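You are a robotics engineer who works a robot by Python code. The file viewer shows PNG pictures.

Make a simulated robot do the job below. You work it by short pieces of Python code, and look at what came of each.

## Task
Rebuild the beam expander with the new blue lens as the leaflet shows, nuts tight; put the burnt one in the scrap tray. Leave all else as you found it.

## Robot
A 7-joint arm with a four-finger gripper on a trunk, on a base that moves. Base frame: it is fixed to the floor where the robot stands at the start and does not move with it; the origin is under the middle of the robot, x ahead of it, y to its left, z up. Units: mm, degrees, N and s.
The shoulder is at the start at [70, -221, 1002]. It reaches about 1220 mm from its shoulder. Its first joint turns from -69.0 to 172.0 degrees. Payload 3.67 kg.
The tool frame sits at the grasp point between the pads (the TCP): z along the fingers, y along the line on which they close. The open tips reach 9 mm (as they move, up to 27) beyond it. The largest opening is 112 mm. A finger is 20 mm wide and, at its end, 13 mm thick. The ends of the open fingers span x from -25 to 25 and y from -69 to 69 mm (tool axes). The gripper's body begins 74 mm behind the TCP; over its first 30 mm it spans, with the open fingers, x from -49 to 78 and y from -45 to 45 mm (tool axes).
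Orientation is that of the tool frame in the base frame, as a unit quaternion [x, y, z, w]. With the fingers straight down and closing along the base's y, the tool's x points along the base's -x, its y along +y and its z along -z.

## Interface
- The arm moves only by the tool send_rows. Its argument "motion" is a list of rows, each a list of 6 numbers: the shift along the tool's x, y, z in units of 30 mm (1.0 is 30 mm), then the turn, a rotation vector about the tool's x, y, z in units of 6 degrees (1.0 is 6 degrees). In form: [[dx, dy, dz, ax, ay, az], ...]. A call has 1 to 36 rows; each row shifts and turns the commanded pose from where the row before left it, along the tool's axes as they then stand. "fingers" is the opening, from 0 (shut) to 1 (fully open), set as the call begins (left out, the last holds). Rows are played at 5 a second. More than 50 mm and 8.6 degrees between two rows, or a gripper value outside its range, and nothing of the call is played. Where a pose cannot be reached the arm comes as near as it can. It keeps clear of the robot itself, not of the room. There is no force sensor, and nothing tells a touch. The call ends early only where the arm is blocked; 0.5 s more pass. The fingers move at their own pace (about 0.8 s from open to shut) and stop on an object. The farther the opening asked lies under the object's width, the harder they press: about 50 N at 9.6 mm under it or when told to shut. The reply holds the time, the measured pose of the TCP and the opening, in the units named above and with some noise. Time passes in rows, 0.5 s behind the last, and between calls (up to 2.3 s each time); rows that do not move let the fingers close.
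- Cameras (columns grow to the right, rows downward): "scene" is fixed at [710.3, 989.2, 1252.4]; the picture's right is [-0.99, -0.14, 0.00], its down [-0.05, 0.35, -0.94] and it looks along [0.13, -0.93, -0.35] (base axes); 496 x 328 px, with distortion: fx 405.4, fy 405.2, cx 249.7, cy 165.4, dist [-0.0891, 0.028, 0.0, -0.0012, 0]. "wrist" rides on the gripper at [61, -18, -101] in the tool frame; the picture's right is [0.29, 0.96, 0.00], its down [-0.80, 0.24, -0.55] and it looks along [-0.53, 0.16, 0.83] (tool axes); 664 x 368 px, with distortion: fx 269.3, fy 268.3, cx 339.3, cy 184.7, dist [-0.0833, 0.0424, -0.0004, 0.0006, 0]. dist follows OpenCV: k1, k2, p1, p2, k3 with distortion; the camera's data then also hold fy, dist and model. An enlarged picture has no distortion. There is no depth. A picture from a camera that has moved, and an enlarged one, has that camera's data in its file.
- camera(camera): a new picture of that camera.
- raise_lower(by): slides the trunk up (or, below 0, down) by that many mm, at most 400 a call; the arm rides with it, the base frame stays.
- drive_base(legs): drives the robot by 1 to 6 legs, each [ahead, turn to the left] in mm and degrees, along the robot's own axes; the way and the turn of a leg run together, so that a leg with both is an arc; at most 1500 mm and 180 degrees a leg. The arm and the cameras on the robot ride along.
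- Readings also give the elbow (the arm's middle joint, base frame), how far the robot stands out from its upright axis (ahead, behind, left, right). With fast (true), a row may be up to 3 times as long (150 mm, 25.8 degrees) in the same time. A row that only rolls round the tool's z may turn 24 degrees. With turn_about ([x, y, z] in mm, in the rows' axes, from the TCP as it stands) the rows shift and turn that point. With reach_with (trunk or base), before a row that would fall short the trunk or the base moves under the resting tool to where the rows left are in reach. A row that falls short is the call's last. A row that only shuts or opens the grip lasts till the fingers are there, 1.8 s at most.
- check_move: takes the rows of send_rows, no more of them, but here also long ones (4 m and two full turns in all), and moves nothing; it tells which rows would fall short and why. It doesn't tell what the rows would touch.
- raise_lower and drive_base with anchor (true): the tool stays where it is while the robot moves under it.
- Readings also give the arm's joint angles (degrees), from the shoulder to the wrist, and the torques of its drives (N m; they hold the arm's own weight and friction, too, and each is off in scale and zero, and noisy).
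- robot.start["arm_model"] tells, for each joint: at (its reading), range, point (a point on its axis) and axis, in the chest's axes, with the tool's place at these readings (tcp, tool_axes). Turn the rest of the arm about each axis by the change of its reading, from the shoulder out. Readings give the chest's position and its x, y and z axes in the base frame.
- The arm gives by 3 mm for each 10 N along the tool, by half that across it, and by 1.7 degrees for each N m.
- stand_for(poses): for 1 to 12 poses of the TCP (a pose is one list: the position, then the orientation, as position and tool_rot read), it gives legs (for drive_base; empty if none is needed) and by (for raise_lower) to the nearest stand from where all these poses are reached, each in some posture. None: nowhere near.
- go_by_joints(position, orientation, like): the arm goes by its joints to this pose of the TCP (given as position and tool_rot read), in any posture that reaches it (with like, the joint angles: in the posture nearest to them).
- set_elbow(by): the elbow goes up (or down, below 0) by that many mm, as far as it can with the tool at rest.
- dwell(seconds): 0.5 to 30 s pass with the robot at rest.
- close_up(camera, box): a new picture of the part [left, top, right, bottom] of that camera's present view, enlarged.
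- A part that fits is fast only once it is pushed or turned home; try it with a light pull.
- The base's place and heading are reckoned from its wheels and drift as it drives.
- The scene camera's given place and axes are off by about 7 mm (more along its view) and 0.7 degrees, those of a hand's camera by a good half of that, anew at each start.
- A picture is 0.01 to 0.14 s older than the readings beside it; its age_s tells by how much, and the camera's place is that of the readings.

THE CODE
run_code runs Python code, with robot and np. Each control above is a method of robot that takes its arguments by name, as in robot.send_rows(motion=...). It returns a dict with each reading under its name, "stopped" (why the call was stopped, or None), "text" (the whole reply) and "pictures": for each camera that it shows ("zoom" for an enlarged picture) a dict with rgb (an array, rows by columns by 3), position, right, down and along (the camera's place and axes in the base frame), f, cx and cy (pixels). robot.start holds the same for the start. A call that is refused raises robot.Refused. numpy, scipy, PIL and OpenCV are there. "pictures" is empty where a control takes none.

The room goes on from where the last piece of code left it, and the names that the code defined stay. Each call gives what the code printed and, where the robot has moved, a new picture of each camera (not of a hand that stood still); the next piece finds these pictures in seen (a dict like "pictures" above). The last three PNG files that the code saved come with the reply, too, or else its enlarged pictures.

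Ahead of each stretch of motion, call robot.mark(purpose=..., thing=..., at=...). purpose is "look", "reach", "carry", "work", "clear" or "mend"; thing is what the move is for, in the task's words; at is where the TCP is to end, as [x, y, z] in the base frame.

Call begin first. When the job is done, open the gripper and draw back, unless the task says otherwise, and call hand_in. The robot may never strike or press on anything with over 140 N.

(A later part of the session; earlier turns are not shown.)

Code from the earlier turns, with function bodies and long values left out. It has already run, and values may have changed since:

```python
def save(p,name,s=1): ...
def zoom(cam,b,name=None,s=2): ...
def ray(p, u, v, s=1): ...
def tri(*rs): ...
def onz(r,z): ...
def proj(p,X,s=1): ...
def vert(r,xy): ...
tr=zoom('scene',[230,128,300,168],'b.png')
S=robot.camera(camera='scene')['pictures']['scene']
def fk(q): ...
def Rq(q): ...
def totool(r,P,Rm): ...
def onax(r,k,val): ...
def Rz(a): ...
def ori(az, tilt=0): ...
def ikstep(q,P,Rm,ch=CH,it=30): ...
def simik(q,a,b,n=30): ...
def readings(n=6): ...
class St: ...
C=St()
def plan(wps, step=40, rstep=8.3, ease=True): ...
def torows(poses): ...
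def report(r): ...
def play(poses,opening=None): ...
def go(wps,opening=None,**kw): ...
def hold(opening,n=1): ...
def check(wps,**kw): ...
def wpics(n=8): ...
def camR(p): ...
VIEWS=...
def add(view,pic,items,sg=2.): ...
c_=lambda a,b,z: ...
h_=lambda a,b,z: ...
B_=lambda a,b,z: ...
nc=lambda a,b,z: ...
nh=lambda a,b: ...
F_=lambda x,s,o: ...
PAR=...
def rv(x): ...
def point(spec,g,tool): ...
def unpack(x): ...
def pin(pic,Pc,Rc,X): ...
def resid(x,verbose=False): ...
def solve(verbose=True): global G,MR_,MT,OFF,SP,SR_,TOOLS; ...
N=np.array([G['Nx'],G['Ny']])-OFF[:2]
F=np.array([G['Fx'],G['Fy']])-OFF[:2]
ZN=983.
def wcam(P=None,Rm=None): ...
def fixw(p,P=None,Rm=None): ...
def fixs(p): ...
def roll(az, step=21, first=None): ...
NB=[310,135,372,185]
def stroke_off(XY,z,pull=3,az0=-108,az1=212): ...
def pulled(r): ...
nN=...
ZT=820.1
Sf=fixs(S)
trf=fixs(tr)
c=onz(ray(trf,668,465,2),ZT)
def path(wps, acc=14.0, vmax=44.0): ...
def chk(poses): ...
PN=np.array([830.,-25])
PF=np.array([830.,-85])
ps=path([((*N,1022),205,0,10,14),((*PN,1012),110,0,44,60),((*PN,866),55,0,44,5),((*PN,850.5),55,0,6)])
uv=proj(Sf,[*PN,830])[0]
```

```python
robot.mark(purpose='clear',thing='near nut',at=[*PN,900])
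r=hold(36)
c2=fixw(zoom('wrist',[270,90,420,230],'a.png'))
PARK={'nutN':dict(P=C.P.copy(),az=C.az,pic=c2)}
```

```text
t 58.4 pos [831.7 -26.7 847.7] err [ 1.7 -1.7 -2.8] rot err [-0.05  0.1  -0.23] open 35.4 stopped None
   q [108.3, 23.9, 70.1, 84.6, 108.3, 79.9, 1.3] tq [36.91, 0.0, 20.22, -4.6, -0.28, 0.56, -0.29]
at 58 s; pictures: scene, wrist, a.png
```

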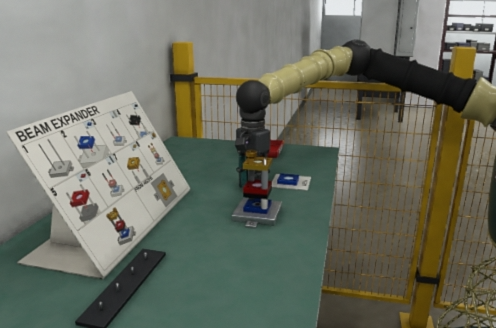

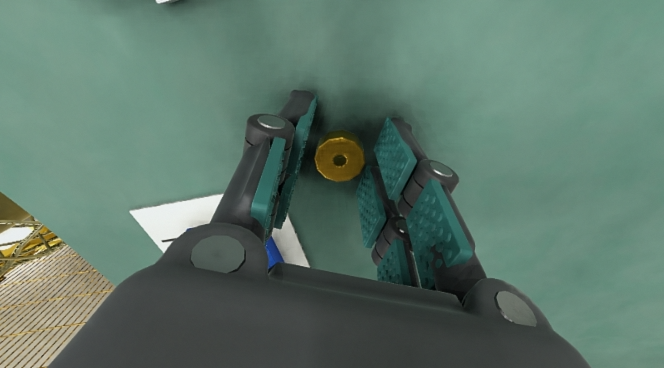

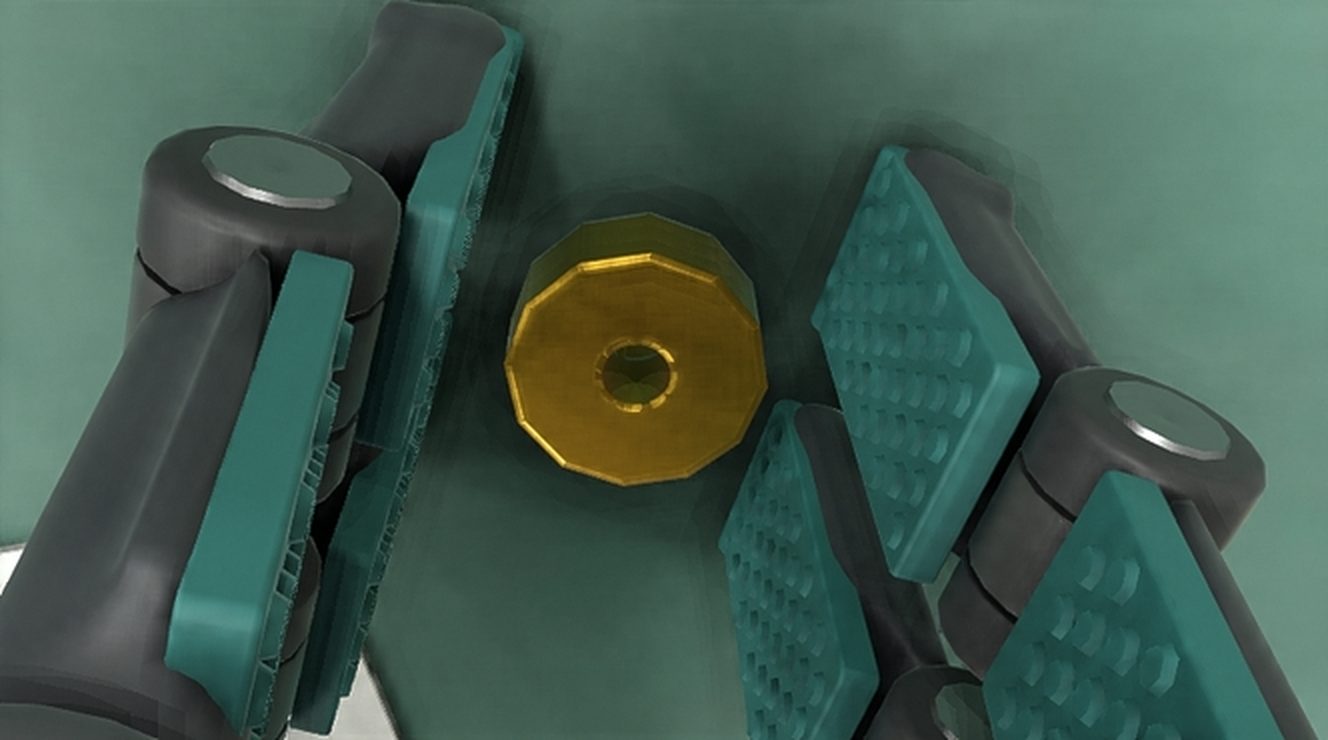

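```python
robot.mark(purpose='reach',thing='far nut',at=[*F,ZN])
ps=path([((*PN,875),55,0,20,5),((*PN,1020),-25,0,44,60),((*F,1015),-100,0,44,14),((*F,ZN),-110,0,10)])
r=play(ps,36)
a=fixw(zoom('wrist',[270,90,420,230],'a.png'))
print(proj(a,[*(F+OFF[:2]),968],2))
b=fixs(zoom('scene',[235,135,285,175],'b.png'))
```

```text
t 63.7 pos [820.3 110.3 983.1] err [ 2.05 -1.08  0.1 ] rot err [-0.16  0.03 -0.04] open 35.4 stopped None
   q [127.3, 4.7, 53.2, 73.8, 136.4, 75.5, 160.2] tq [35.24, 10.39, 13.8, -8.74, -0.26, 0.63, -0.32]
[[632.21 371.72]]
at 64 s; pictures: scene, wrist, a.png, b.png
```

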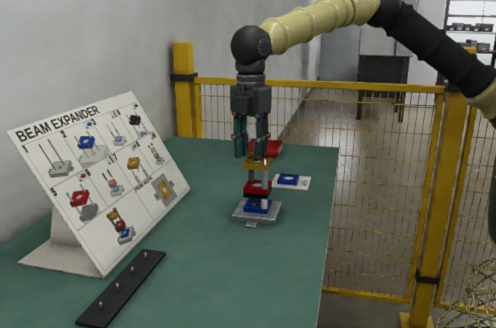

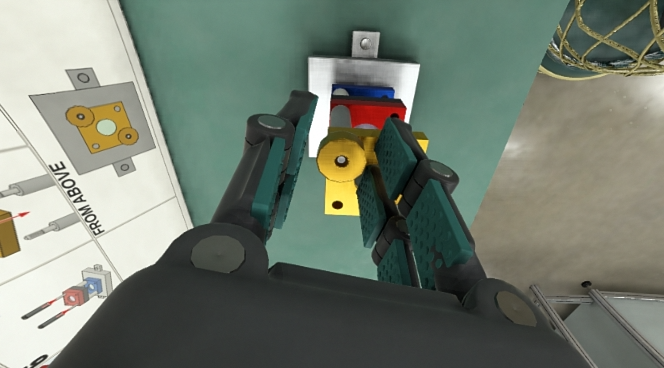

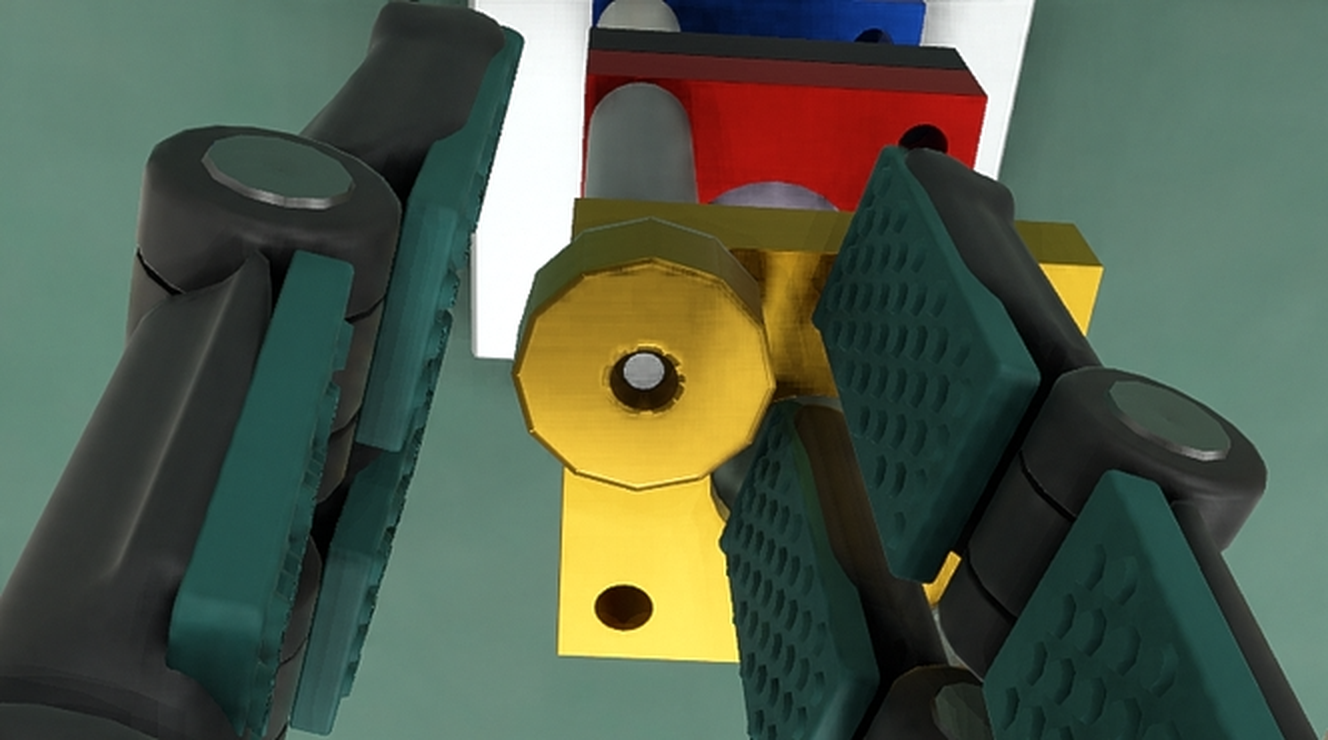

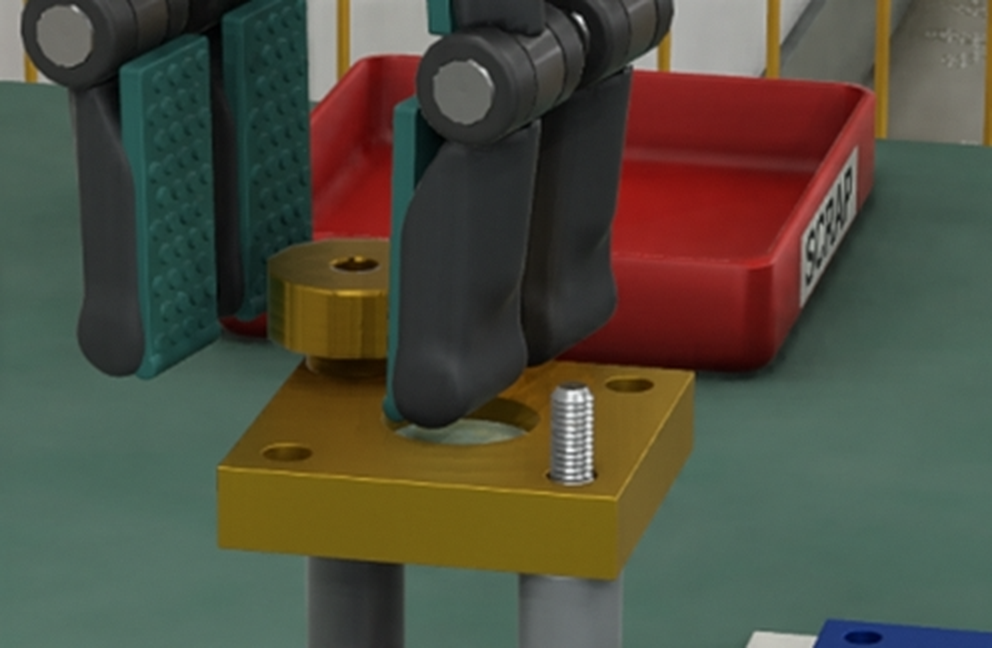

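```python
robot.mark(purpose='work',thing='far nut: unscrew',at=[*F,ZN+6])
r=hold(12)
ps=[(C.P,C.az+d,0) for d in (5,14,28)];d=210-(C.az+28);n=int(np.ceil(d/22));w=[1.]*n+[0.5]
ps+=[(C.P,C.az+28+d*s,0) for s in np.cumsum(w)/np.sum(w)]
r=play(ps)
c2=fixw(zoom('wrist',NB,'c0.png'))
for k in (1,2,3):
    if r['stopped']: break
    r=stroke_off(F,ZN+0.9*k,az0=-110,az1=210)
    print(k+1,pulled(r))
    if r['position'][2]-C.P[2]>-1.0: break
c2=fixw(zoom('wrist',NB,'c1.png'))
```

```text
t 64.3 pos [817.3 110.8 982. ] err [-0.95 -0.58 -1.  ] rot err [-0.07  0.09  0.21] open 22.2 stopped None
   q [127.3, 4.8, 53.3, 74.0, 136.4, 75.5, 160.1] tq [34.69, 12.47, 11.9, -10.34, -0.99, 0.6, -0.22]
t 68.3 pos [816.8 110.6 982. ] err [-1.45 -0.78 -1.  ] rot err [0.   0.   0.38] open 21.8 stopped None
   q [105.3, 12.0, 89.8, 73.8, 103.7, 97.1, -147.7] tq [36.27, 6.79, 18.63, -3.67, -1.49, 0.37, -0.2]
t 68.9 pos [817.2 110.2 981.9] err [-1.05 -1.18 -2.  ] rot err [-0.17  0.19  0.02] open 33.4 stopped None
   q [105.4, 12.1, 89.7, 73.8, 103.8, 97.0, -147.4] tq [37.77, 3.87, 20.17, -2.87, -0.16, 0.56, -0.15]
t 72.5 pos [818.2 111.9 982.3] err [-0.05  0.52 -1.6 ] rot err [ 0.28  0.2  -0.11] open 33.4 stopped None
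   q [126.6, 5.2, 54.3, 73.9, 135.4, 75.8, 160.8] tq [35.05, 9.44, 14.55, -8.71, -0.36, 0.61, -0.29]
t 73.2 pos [818.3 111.8 982.4] err [ 0.05  0.42 -1.5 ] rot err [0.28 0.2  0.05] open 22.3 stopped None
   q [126.6, 5.2, 54.3, 74.0, 135.4, 75.8, 160.8] tq [36.28, 11.56, 14.51, -8.77, -0.57, 0.41, -0.29]
t 77.1 pos [818.1 110.9 982.6] err [-0.15 -0.48 -4.3 ] rot err [-0.22 -0.06  0.49] open 22.1 stopped None
   q [105.0, 12.1, 90.3, 74.1, 103.0, 97.2, -147.6] tq [41.77, 7.22, 23.56, -5.3, -1.34, 0.65, -0.33]
2 (3.842464349376114, np.float64(-4.2999999999999545))
t 77.8 pos [818.1 112.  982.9] err [-0.15  0.62 -1.9 ] rot err [-0.08 -0.14  0.02] open 34.5 stopped None
   q [105.0, 12.0, 90.2, 73.9, 103.1, 97.2, -147.3] tq [37.82, 4.68, 20.02, -2.69, -0.13, 0.61, -0.24]
t 81.6 pos [818.4 112.2 983.2] err [ 0.15  0.82 -1.6 ] rot err [0.03 0.16 0.21] open 34.5 stopped None
   q [126.1, 5.5, 55.3, 73.6, 134.5, 76.7, 161.0] tq [35.36, 10.75, 14.07, -8.94, -0.13, 0.49, -0.35]
t 82.1 pos [818.7 110.6 984.7] err [ 0.45 -0.78 -0.1 ] rot err [0.22 0.29 0.21] open 22.4 stopped None
   q [126.1, 5.6, 55.4, 73.7, 134.6, 76.7, 161.1] tq [34.78, 11.2, 13.62, -9.77, -0.71, 0.46, -0.28]
t 86.0 pos [818.3 110.5 984.8] err [ 0.05 -0.88 -3.  ] rot err [0.11 0.03 0.49] open 22.4 stopped None
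   q [105.2, 12.1, 90.4, 73.8, 103.5, 97.4, -147.8] tq [38.99, 10.43, 20.55, -4.09, -1.36, 0.97, -0.26]
3 (2.326078431372549, np.float64(-3.0))
t 86.8 pos [819.  110.4 984.2] err [ 0.75 -0.98 -1.5 ] rot err [ 0.22  0.06 -0.09] open 33.7 stopped None
   q [105.2, 12.1, 90.3, 73.7, 103.5, 97.4, -147.5] tq [37.9, 3.47, 20.24, -2.28, -0.19, 0.69, -0.23]
t 90.3 pos [819.5 111.1 983.8] err [ 1.25 -0.28 -1.9 ] rot err [ 0.19  0.13 -0.04] open 33.7 stopped None
   q [125.8, 5.8, 56.0, 73.8, 133.7, 76.8, 161.6] tq [34.85, 9.54, 14.52, -8.65, -0.3, 0.7, -0.37]
t 91.5 pos [817.3 112.2 983.5] err [-0.95  0.82 -2.2 ] rot err [0.12 0.23 0.3 ] open 22.5 stopped None
   q [125.7, 5.9, 56.0, 73.9, 133.8, 76.9, 161.5] tq [38.05, 12.28, 16.06, -9.87, -0.76, 0.3, -0.24]
t 95.3 pos [818.  112.1 985.8] err [-0.25  0.72 -2.9 ] rot err [-0.03  0.11  0.27] open 22.1 stopped None
   q [105.1, 12.0, 90.4, 73.8, 103.3, 97.6, -147.5] tq [42.41, 8.83, 24.98, -4.59, -1.31, 0.73, -0.2]
4 (4.4176203208556135, np.float64(-2.900000000000091))
at 95 s; pictures: scene, wrist, c0.png, c1.png
```

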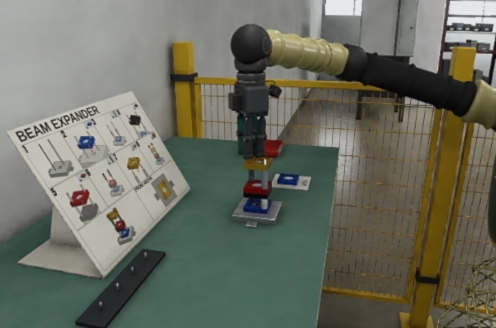

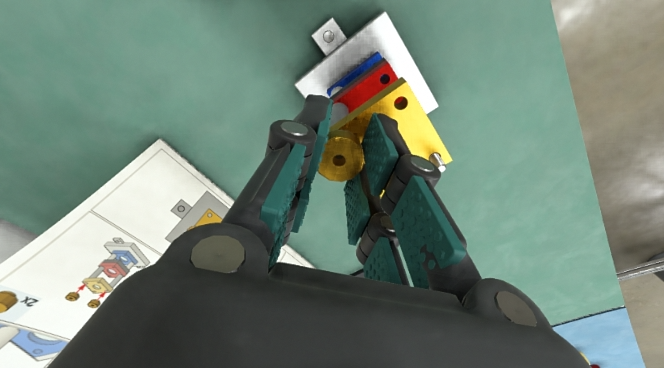

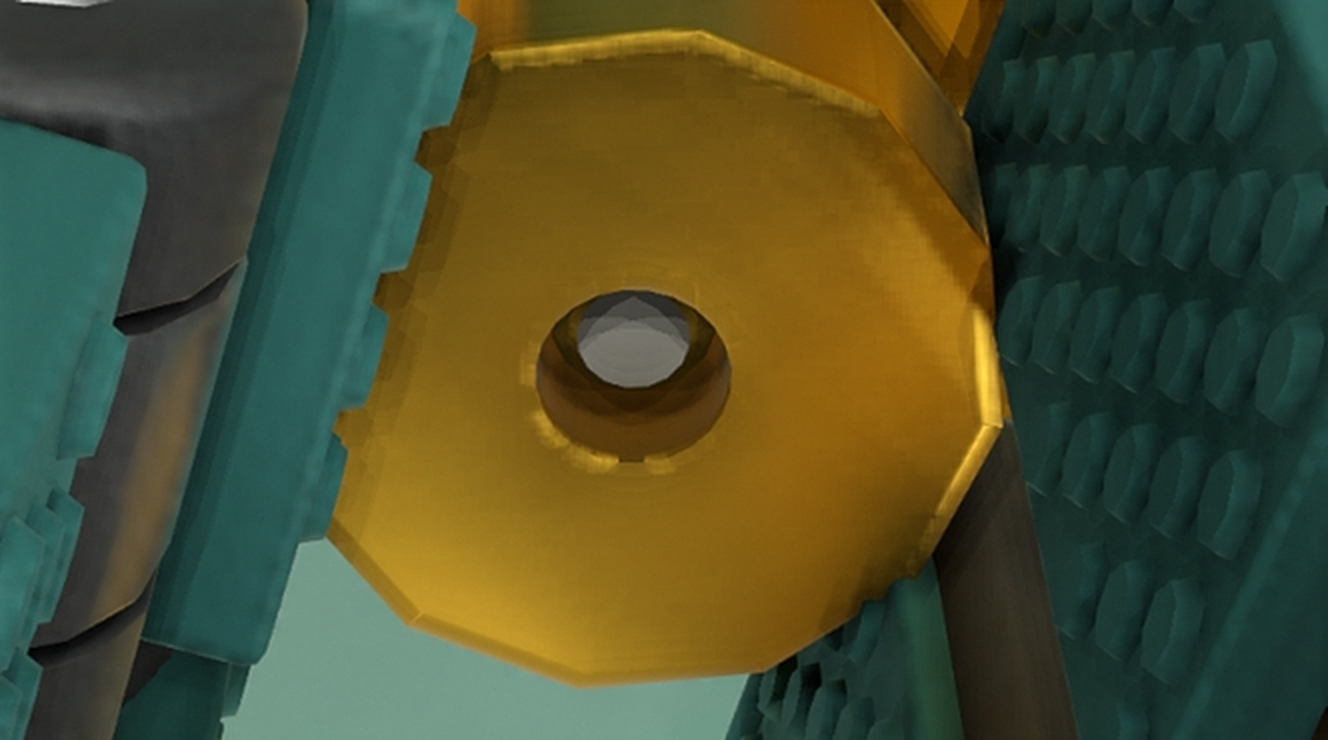

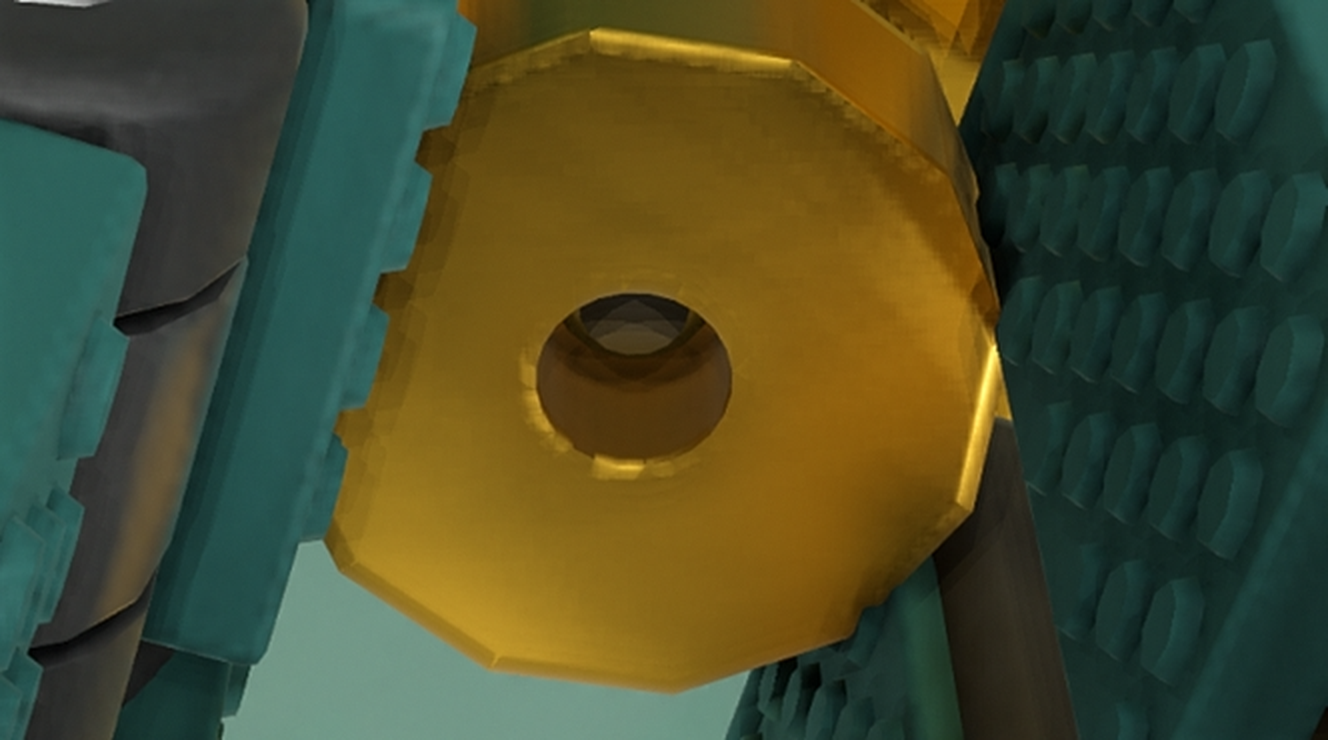

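```python
r=stroke_off(F,ZN+3.6,az0=-110,az1=100)
c2=fixw(zoom('wrist',NB,'c1.png'))
```

```text
t 96.2 pos [817.9 111.6 986.2] err [-0.35  0.22 -0.4 ] rot err [0.   0.   0.13] open 34.5 stopped None
   q [105.1, 12.0, 90.4, 73.7, 103.3, 97.6, -147.5] tq [37.58, 3.79, 19.25, -3.21, -0.27, 0.59, -0.29]
t 99.9 pos [818.9 112.1 986.5] err [ 0.65  0.72 -0.1 ] rot err [ 0.16 -0.03  0.05] open 34.5 stopped None
   q [125.3, 6.2, 57.1, 73.7, 132.7, 77.6, 162.1] tq [34.92, 10.74, 14.66, -7.67, -0.41, 0.68, -0.36]
t 100.4 pos [817.6 111.8 986.3] err [-0.65  0.42 -0.3 ] rot err [0.25 0.04 0.05] open 22.5 stopped None
   q [125.3, 6.2, 57.1, 73.8, 132.7, 77.6, 162.1] tq [35.61, 11.95, 13.93, -9.99, -1.04, 0.48, -0.23]
t 103.3 pos [818.3 112.1 989.3] err [ 0.05  0.72 -0.3 ] rot err [-0.16 -0.01 -0.18] open 22.5 stopped None
   q [110.2, 11.7, 82.7, 73.6, 109.7, 92.8, -38.8] tq [37.91, 6.56, 19.22, -4.49, -0.36, 0.71, -0.37]
at 103 s; pictures: scene, wrist, c1.png
```

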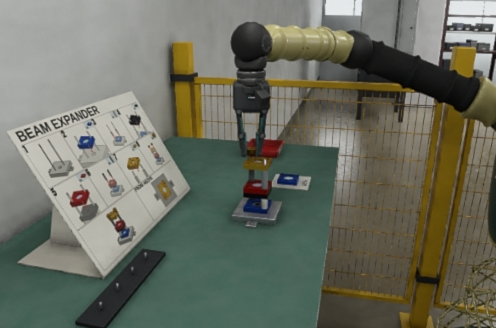

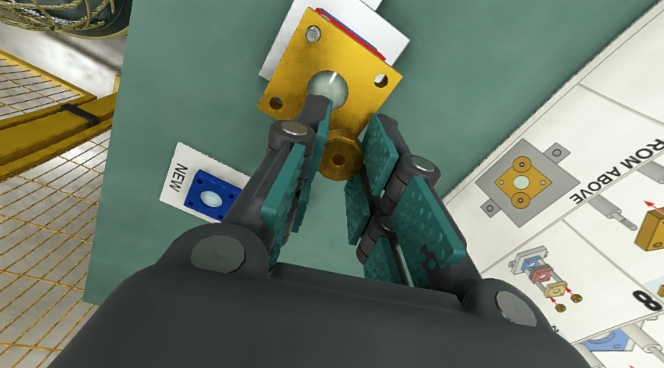

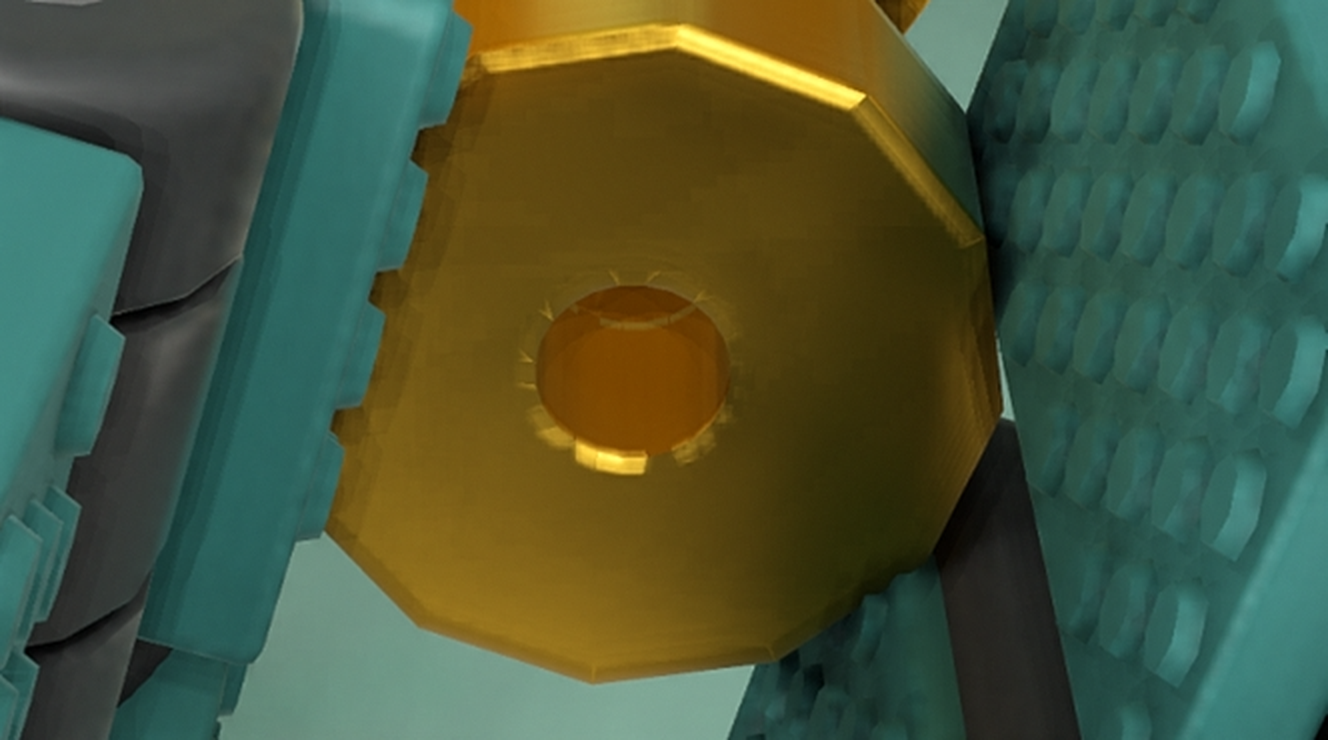

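```python
robot.mark(purpose='carry',thing='far nut: park on the table',at=[*PF,850.5])
r=play(path([((*F,1020),100,0,10,14),((*PF,1005),85,0,44,70),((*PF,866),80,0,44,5),((*PF,850.5),80,0,6)]))
robot.mark(purpose='clear',thing='far nut',at=[*PF,880])
r=hold(36)
c2=fixw(zoom('wrist',[270,90,420,230],'a.png'))
PARK['nutF']=dict(P=C.P.copy(),az=C.az,pic=c2)
```

```text
t 106.5 pos [830.5 -85.3 849.1] err [ 0.5 -0.3 -1.4] rot err [-0.07  0.09  0.02] open 22.5 stopped None
   q [104.4, 30.4, 76.2, 87.1, 102.7, 84.4, -25.4] tq [36.85, 0.04, 22.37, -3.29, -0.4, 0.55, -0.17]
t 107.1 pos [830.7 -85.6 849.1] err [ 0.7 -0.6 -1.4] rot err [0.   0.   0.02] open 35.4 stopped None
   q [104.4, 30.4, 76.2, 87.1, 102.7, 84.4, -25.5] tq [36.07, -0.42, 21.31, -2.35, -0.29, 0.55, -0.31]
at 107 s; pictures: scene, wrist, a.png
```

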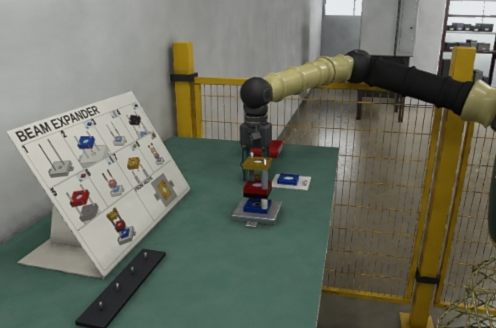

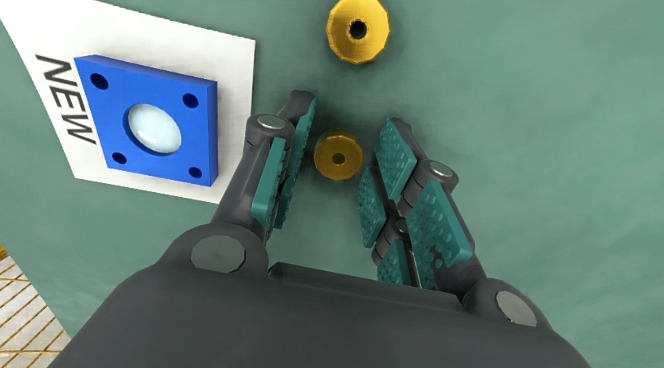

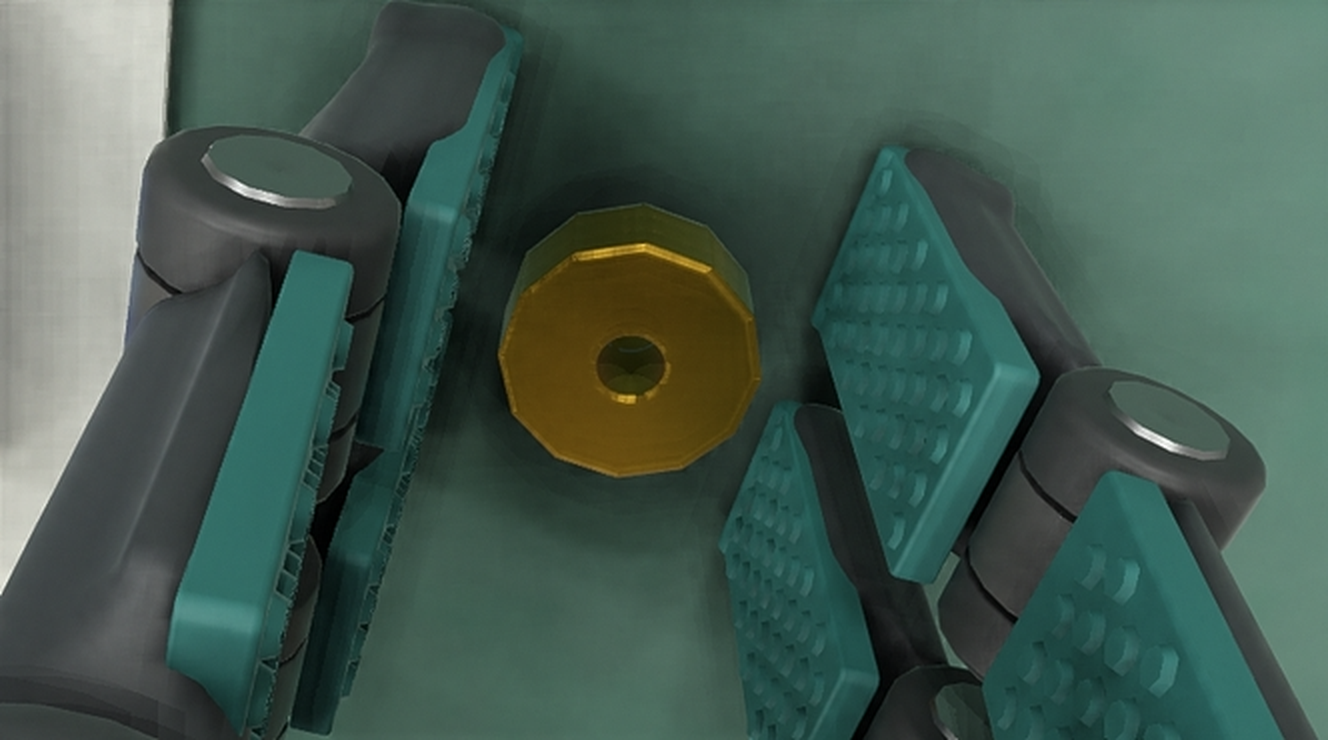

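```python
V4b=zoom('wrist',[60,45,230,195],'a.png');V4r=C.last;V4c=(C.P.copy(),C.az,0)
CS=np.array([G['cx'],G['cy']])-OFF[:2];PSI=G['psi'];AY=PSI+90
robot.mark(purpose='reach',thing='yellow plate',at=[*CS,968.5])
r=play(path([((*PF,880),80,0,30,5),((*PF,1015),82,0,44,70),((*CS,1010),AY,0,44,16),((*CS,968.5),AY,0,12)]),72)
V5a=zoom('wrist',[255,60,445,250],'b.png');V5r=C.last;V5c=(C.P.copy(),C.az,0)
V5s=zoom('scene',[230,135,290,180],'c.png')
```

```text
t 110.3 pos [800.7 133.  967.7] err [ 0.17 -0.52 -0.8 ] rot err [-0.23  0.26  0.2 ] open 71.6 stopped None
   q [109.9, 10.6, 81.5, 75.8, 110.1, 90.7, -20.0] tq [37.27, 6.01, 20.13, -4.1, -0.2, 0.52, -0.28]
at 110 s; pictures: scene, wrist, a.png, b.png, c.png
```

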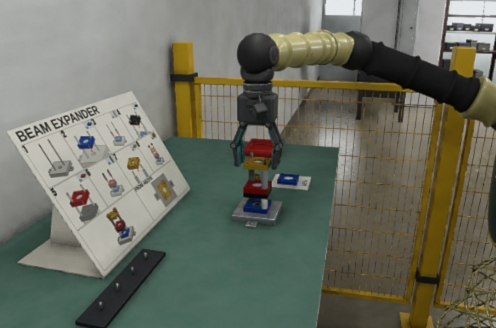

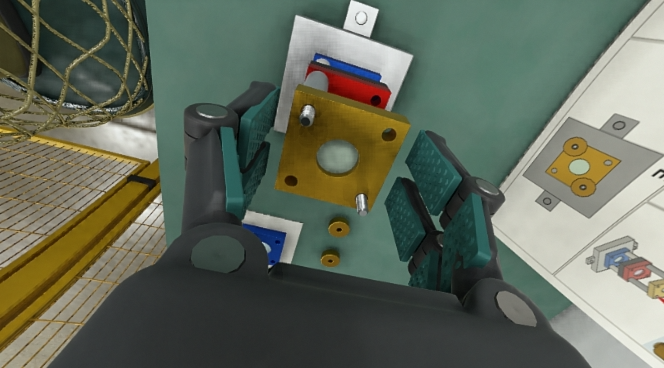

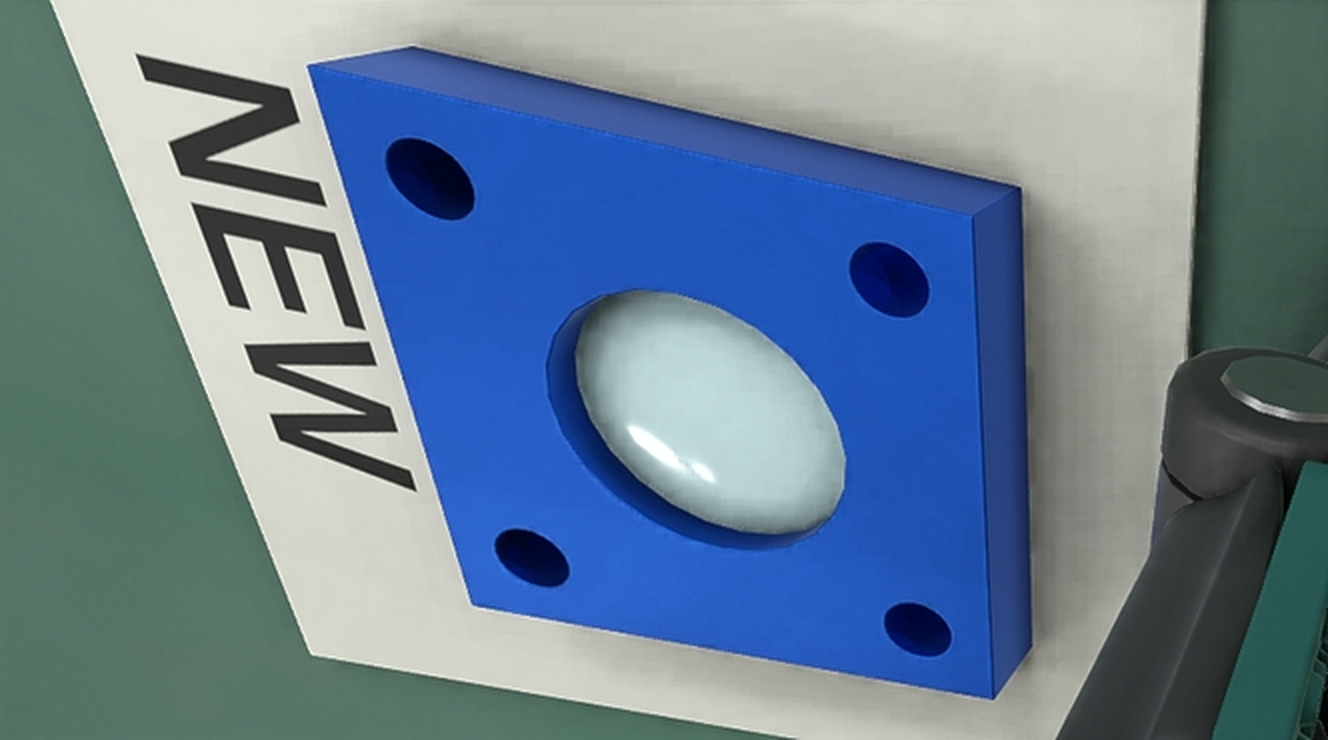

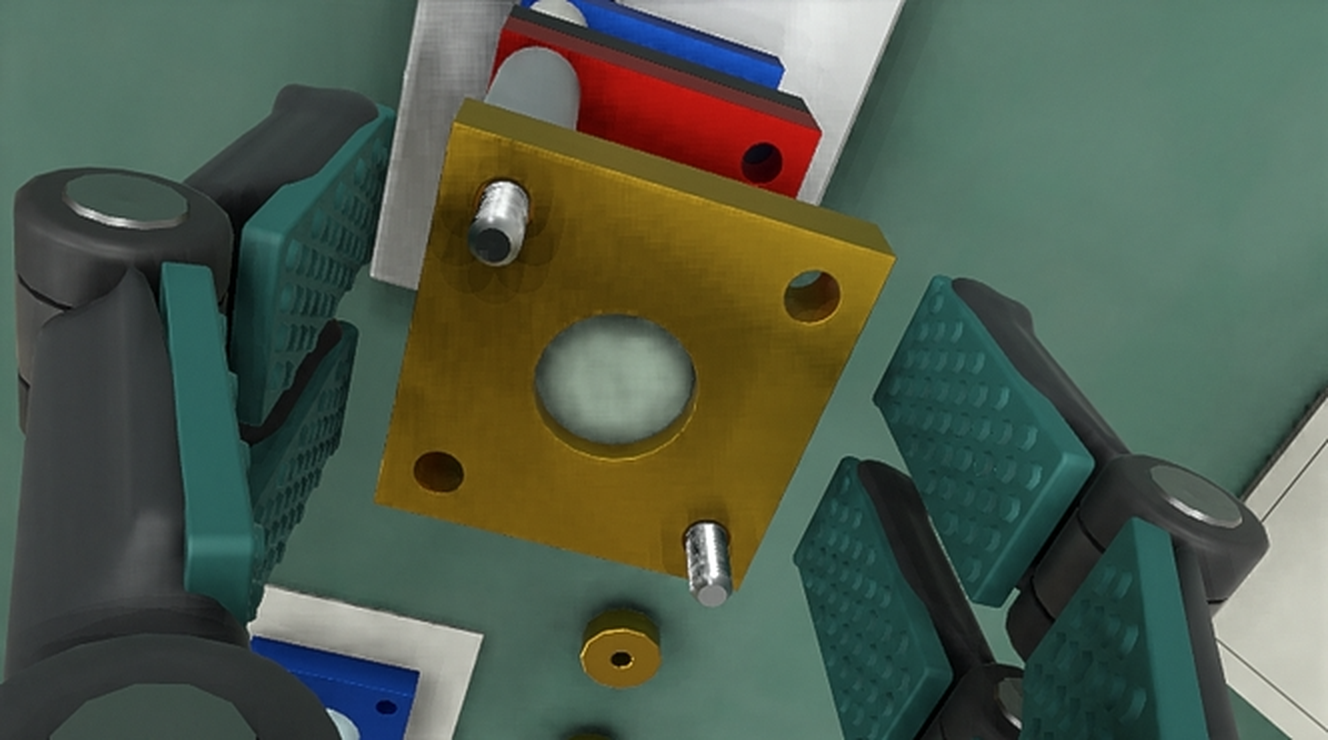

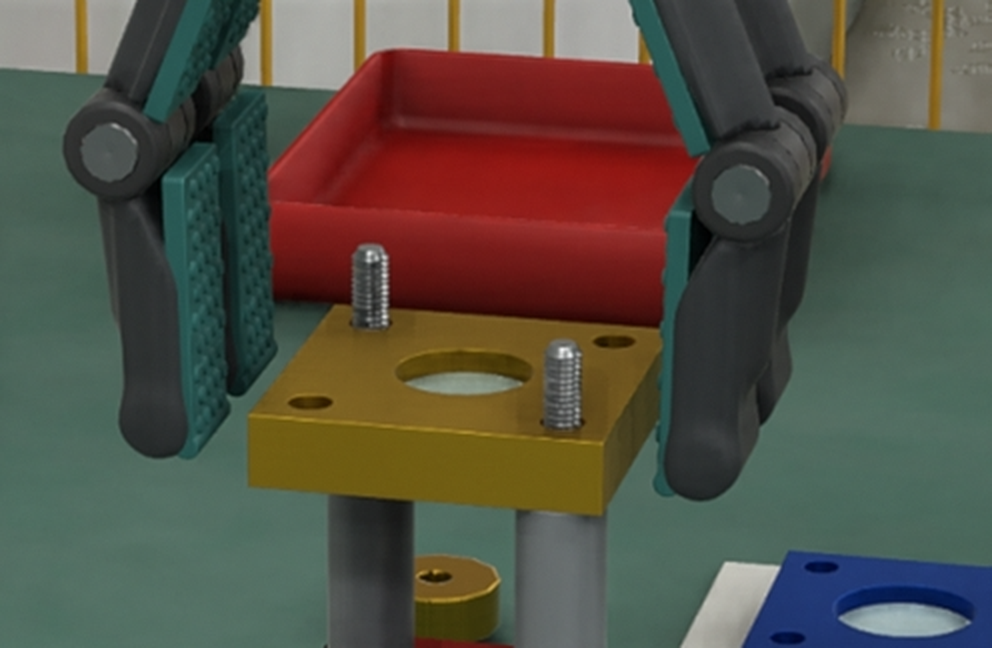

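```python
VIEWS[4]=(V4b,V4r,V4c);VIEWS[5]=(V5a,V5r,V5c)
PAR.update(rod=966,z72=22.3)
RN=('X','N','rod');RF=('X','F','rod')
add(4,V4b,[(nh(-1,1),430,179),(nh(1,1),889,279),(nh(-1,-1),532,558),(nh(1,-1),918,629),(nc(-1,1,'nt'),308,66),(nc(1,1,'nt'),973,217),(nc(-1,-1,'nt'),472,604),(nc(1,-1,'nt'),994,699),(nc(-1,1,'nb'),413,47),(nc(1,1,'nb'),1021,187),(nc(1,-1,'nb'),1032,647)])
add(5,V5a,[(c_(1,1,'yt'),895,258),(c_(-1,1,'yt'),454,122),(c_(-1,-1,'yt'),375,502),(h_(1,1,'yt'),812,297),(h_(-1,-1,'yt'),439,471),(RN,491,245),(RF,713,595),(c_(1,1,'yb'),876,226),(c_(-1,1,'yb'),465,97),(c_(1,1,'rt'),821,133),(h_(1,1,'rt'),762,163),(c_(1,1,'kb'),804,99),(c_(1,1,'bt'),784,68),(B_(-1,-1,'bb'),370,276)])
add(5,V5a,[(F_(1,1,72),936,279),(F_(2,1,72),873,400),(F_(3,1,72),843,460),(F_(4,1,72),793,560),(F_(1,-1,72),396,115),(F_(3,-1,72),357,330)],5)
add(('s',5),V5s,[(RN,563,343),(RF,370,247)],2)
_res0=resid
def resid(x,verbose=False):
    g=dict(zip(list(PAR),x))
    return np.r_[_res0(x,verbose),(g['w']-28)/0.1,(g['h']-20)/0.05,(g['th']-12)/0.1]
solve()
robot.mark(purpose='reach',thing='yellow plate',at=[*CS,968.5])
r=hold(47)
Y0=zoom('wrist',[255,60,445,250],'b.png');Y0s=zoom('scene',[230,135,290,180],'c.png')
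```

```text
rms 0.4879074841765599
{'cx': (800.38, 0.33), 'cy': (132.99, 0.33), 'psi': (-6.31, 0.13), 'w': (27.87, 0.06), 'h': (20.01, 0.04), 'W': (49.49, 0.21), 'T': (820.02, 1.13), 'bb': (834.79, 1.05), 'th': (11.79, 0.11), 'kb': (872.13, 1.01), 'yb': (940.87, 0.93), 'nut': (967.69, 0.93), 'Nx': (782.7, 0.35), 'Ny': (155.1, 0.35), 'Fx': (818.11, 0.33), 'Fy': (110.85, 0.35), 'nx': (736.41, 0.47), 'ny': (-81.6, 0.53), 'npsi': (-6.32, 0.13), 'nb': (821.33, 1.02), 'z112': (8.57, 0.7), 'z76': (21.57, 0.9), 'z58': (24.8, 0.94), 'z38': (27.33, 0.99), 'fo': (24.61, 0.18), 'fi': (5.1, 0.16), 'fy': (0.16, 0.17), 'rod': (965.67, 0.94), 'z72': (22.25, 1.01)}
mount [ 2.03 -1.18 -4.95 -0.21 -0.23 -0.06] [0.3  0.23 0.87 0.07 0.08 0.1 ] scene [-6.08  7.56 -3.78 -1.19 -0.41 -0.67] off [ 0.17 -0.62 -0.49]
[[ 0.32 -0.99  0.1   0.02  0.08 -0.01]
 [-1.46 -1.41 -0.6  -0.02 -0.02  0.03]
 [ 0.2  -0.6   0.02  0.08  0.15 -0.16]
 [ 0.17  0.02 -0.63 -0.04  0.12  0.17]
 [ 0.44 -0.98 -0.87  0.04  0.    0.03]
 [ 0.68 -0.57 -0.56 -0.15  0.18  0.09]]
t 111.6 pos [800.3 133.3 968.1] err [-0.23 -0.22 -0.4 ] rot err [-0.15  0.17  0.11] open 56.0 stopped None
   q [109.9, 10.5, 81.5, 75.7, 110.2, 90.7, -20.0] tq [34.86, 5.82, 18.09, -5.04, -0.31, 0.48, -0.3]
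at 112 s; pictures: scene, wrist, b.png, c.png
```

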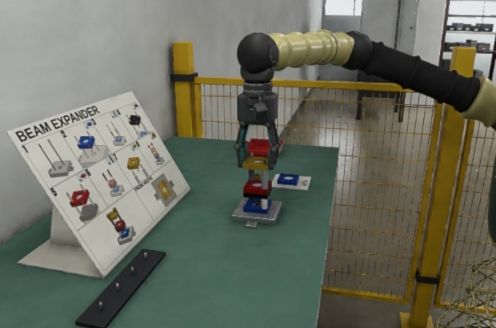

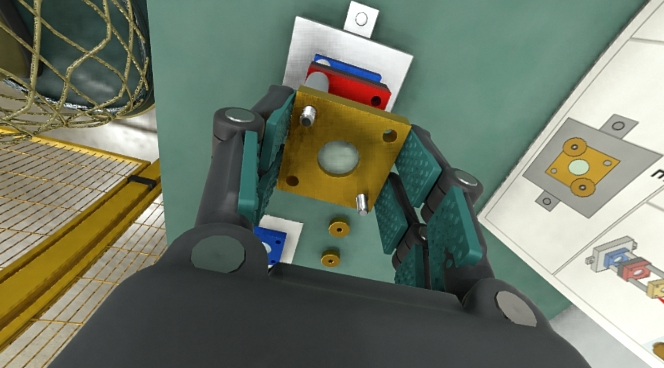

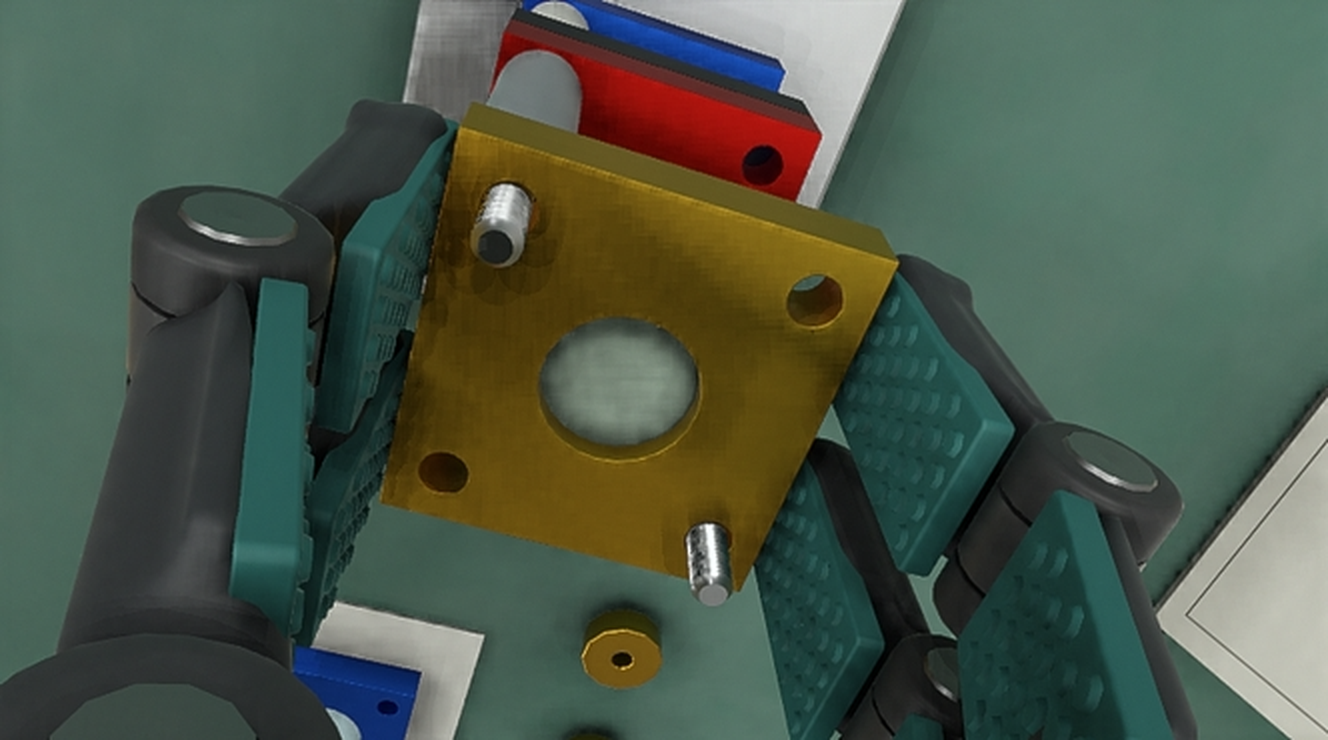

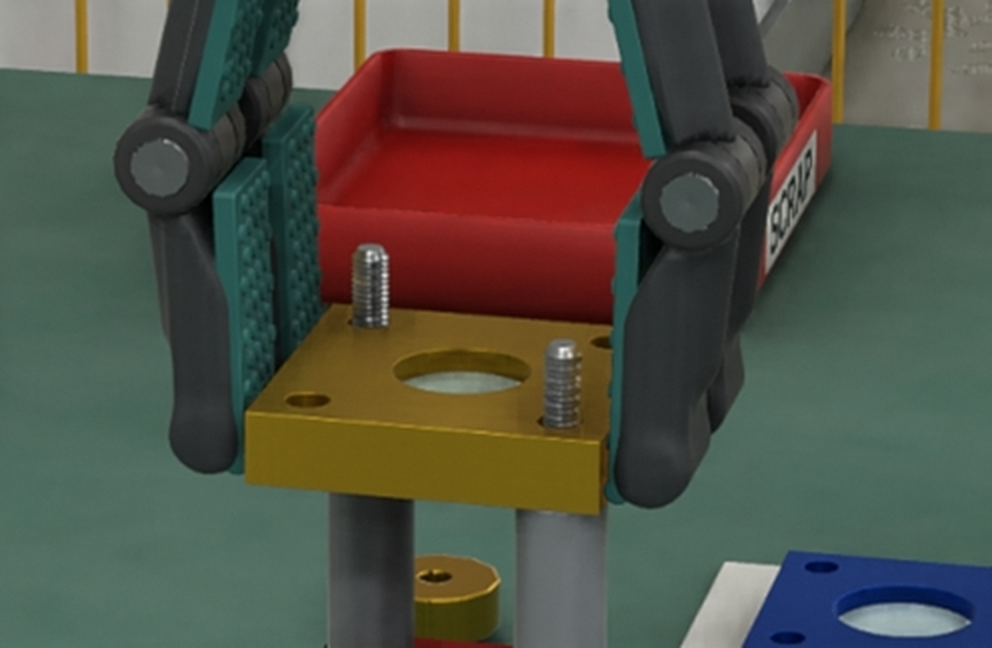

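```python
PY=np.array([865.,-165])
robot.mark(purpose='carry',thing='yellow plate: park on the table',at=[*PY,846.8])
CSy=CS+[-0.5,0]
r=play(path([((*CSy,998),AY,0,8),((*CSy,1018),AY,0,20,12),((*PY,1000),AY,0,44,80),((*PY,862),AY,0,44,5),((*PY,846.8),AY,0,6)]))
Y1=zoom('wrist',[255,60,445,250],'a.png')
```

```text
t 117.1 pos [ 866.6 -162.9  854.2] err [1.6 2.1 7.4] rot err [-0.33 -0.14  0.11] open 56.0 stopped stopped in row 19: the arm was blocked; the commanded pose is now the measured one
   q [106.6, 33.7, 72.4, 82.7, 104.4, 83.9, -37.8] tq [37.65, -2.78, 22.03, -3.12, -0.16, 0.62, -0.38]
time_s: 117.1
position: [866.6, -162.9, 854.2]
tool_rot: [0.744, 0.668, -0.001, 0.003]
opening: 56.0
joint angles: [106.6, 33.7, 72.4, 82.7, 104.4, 83.9, -37.8]
joint torques: [37.65, -2.78, 22.03, -3.12, -0.16, 0.62, -0.38]
elbow: [507.0, -481.5, 1122.2]
joints allow a turn about the tool's z of: [240.0, -130.0]
trunk travel left (down, up): [-450.0, 390.0]
robot x, y, heading: [-1.0, -1.4, -0.3]
stands out: [923.0, 280.0, 300.0, 576.0]
chest position: [0.8, -0.3, 1000.9]
chest axes: [[1.0, -0.0002, -0.0006], [0.0002, 1.0, 0.0008], [0.0006, -0.0008, 1.0]]
stopped in row 19: the arm was blocked; the commanded pose is now the measured one
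at 117 s; pictures: scene, wrist, a.png
```

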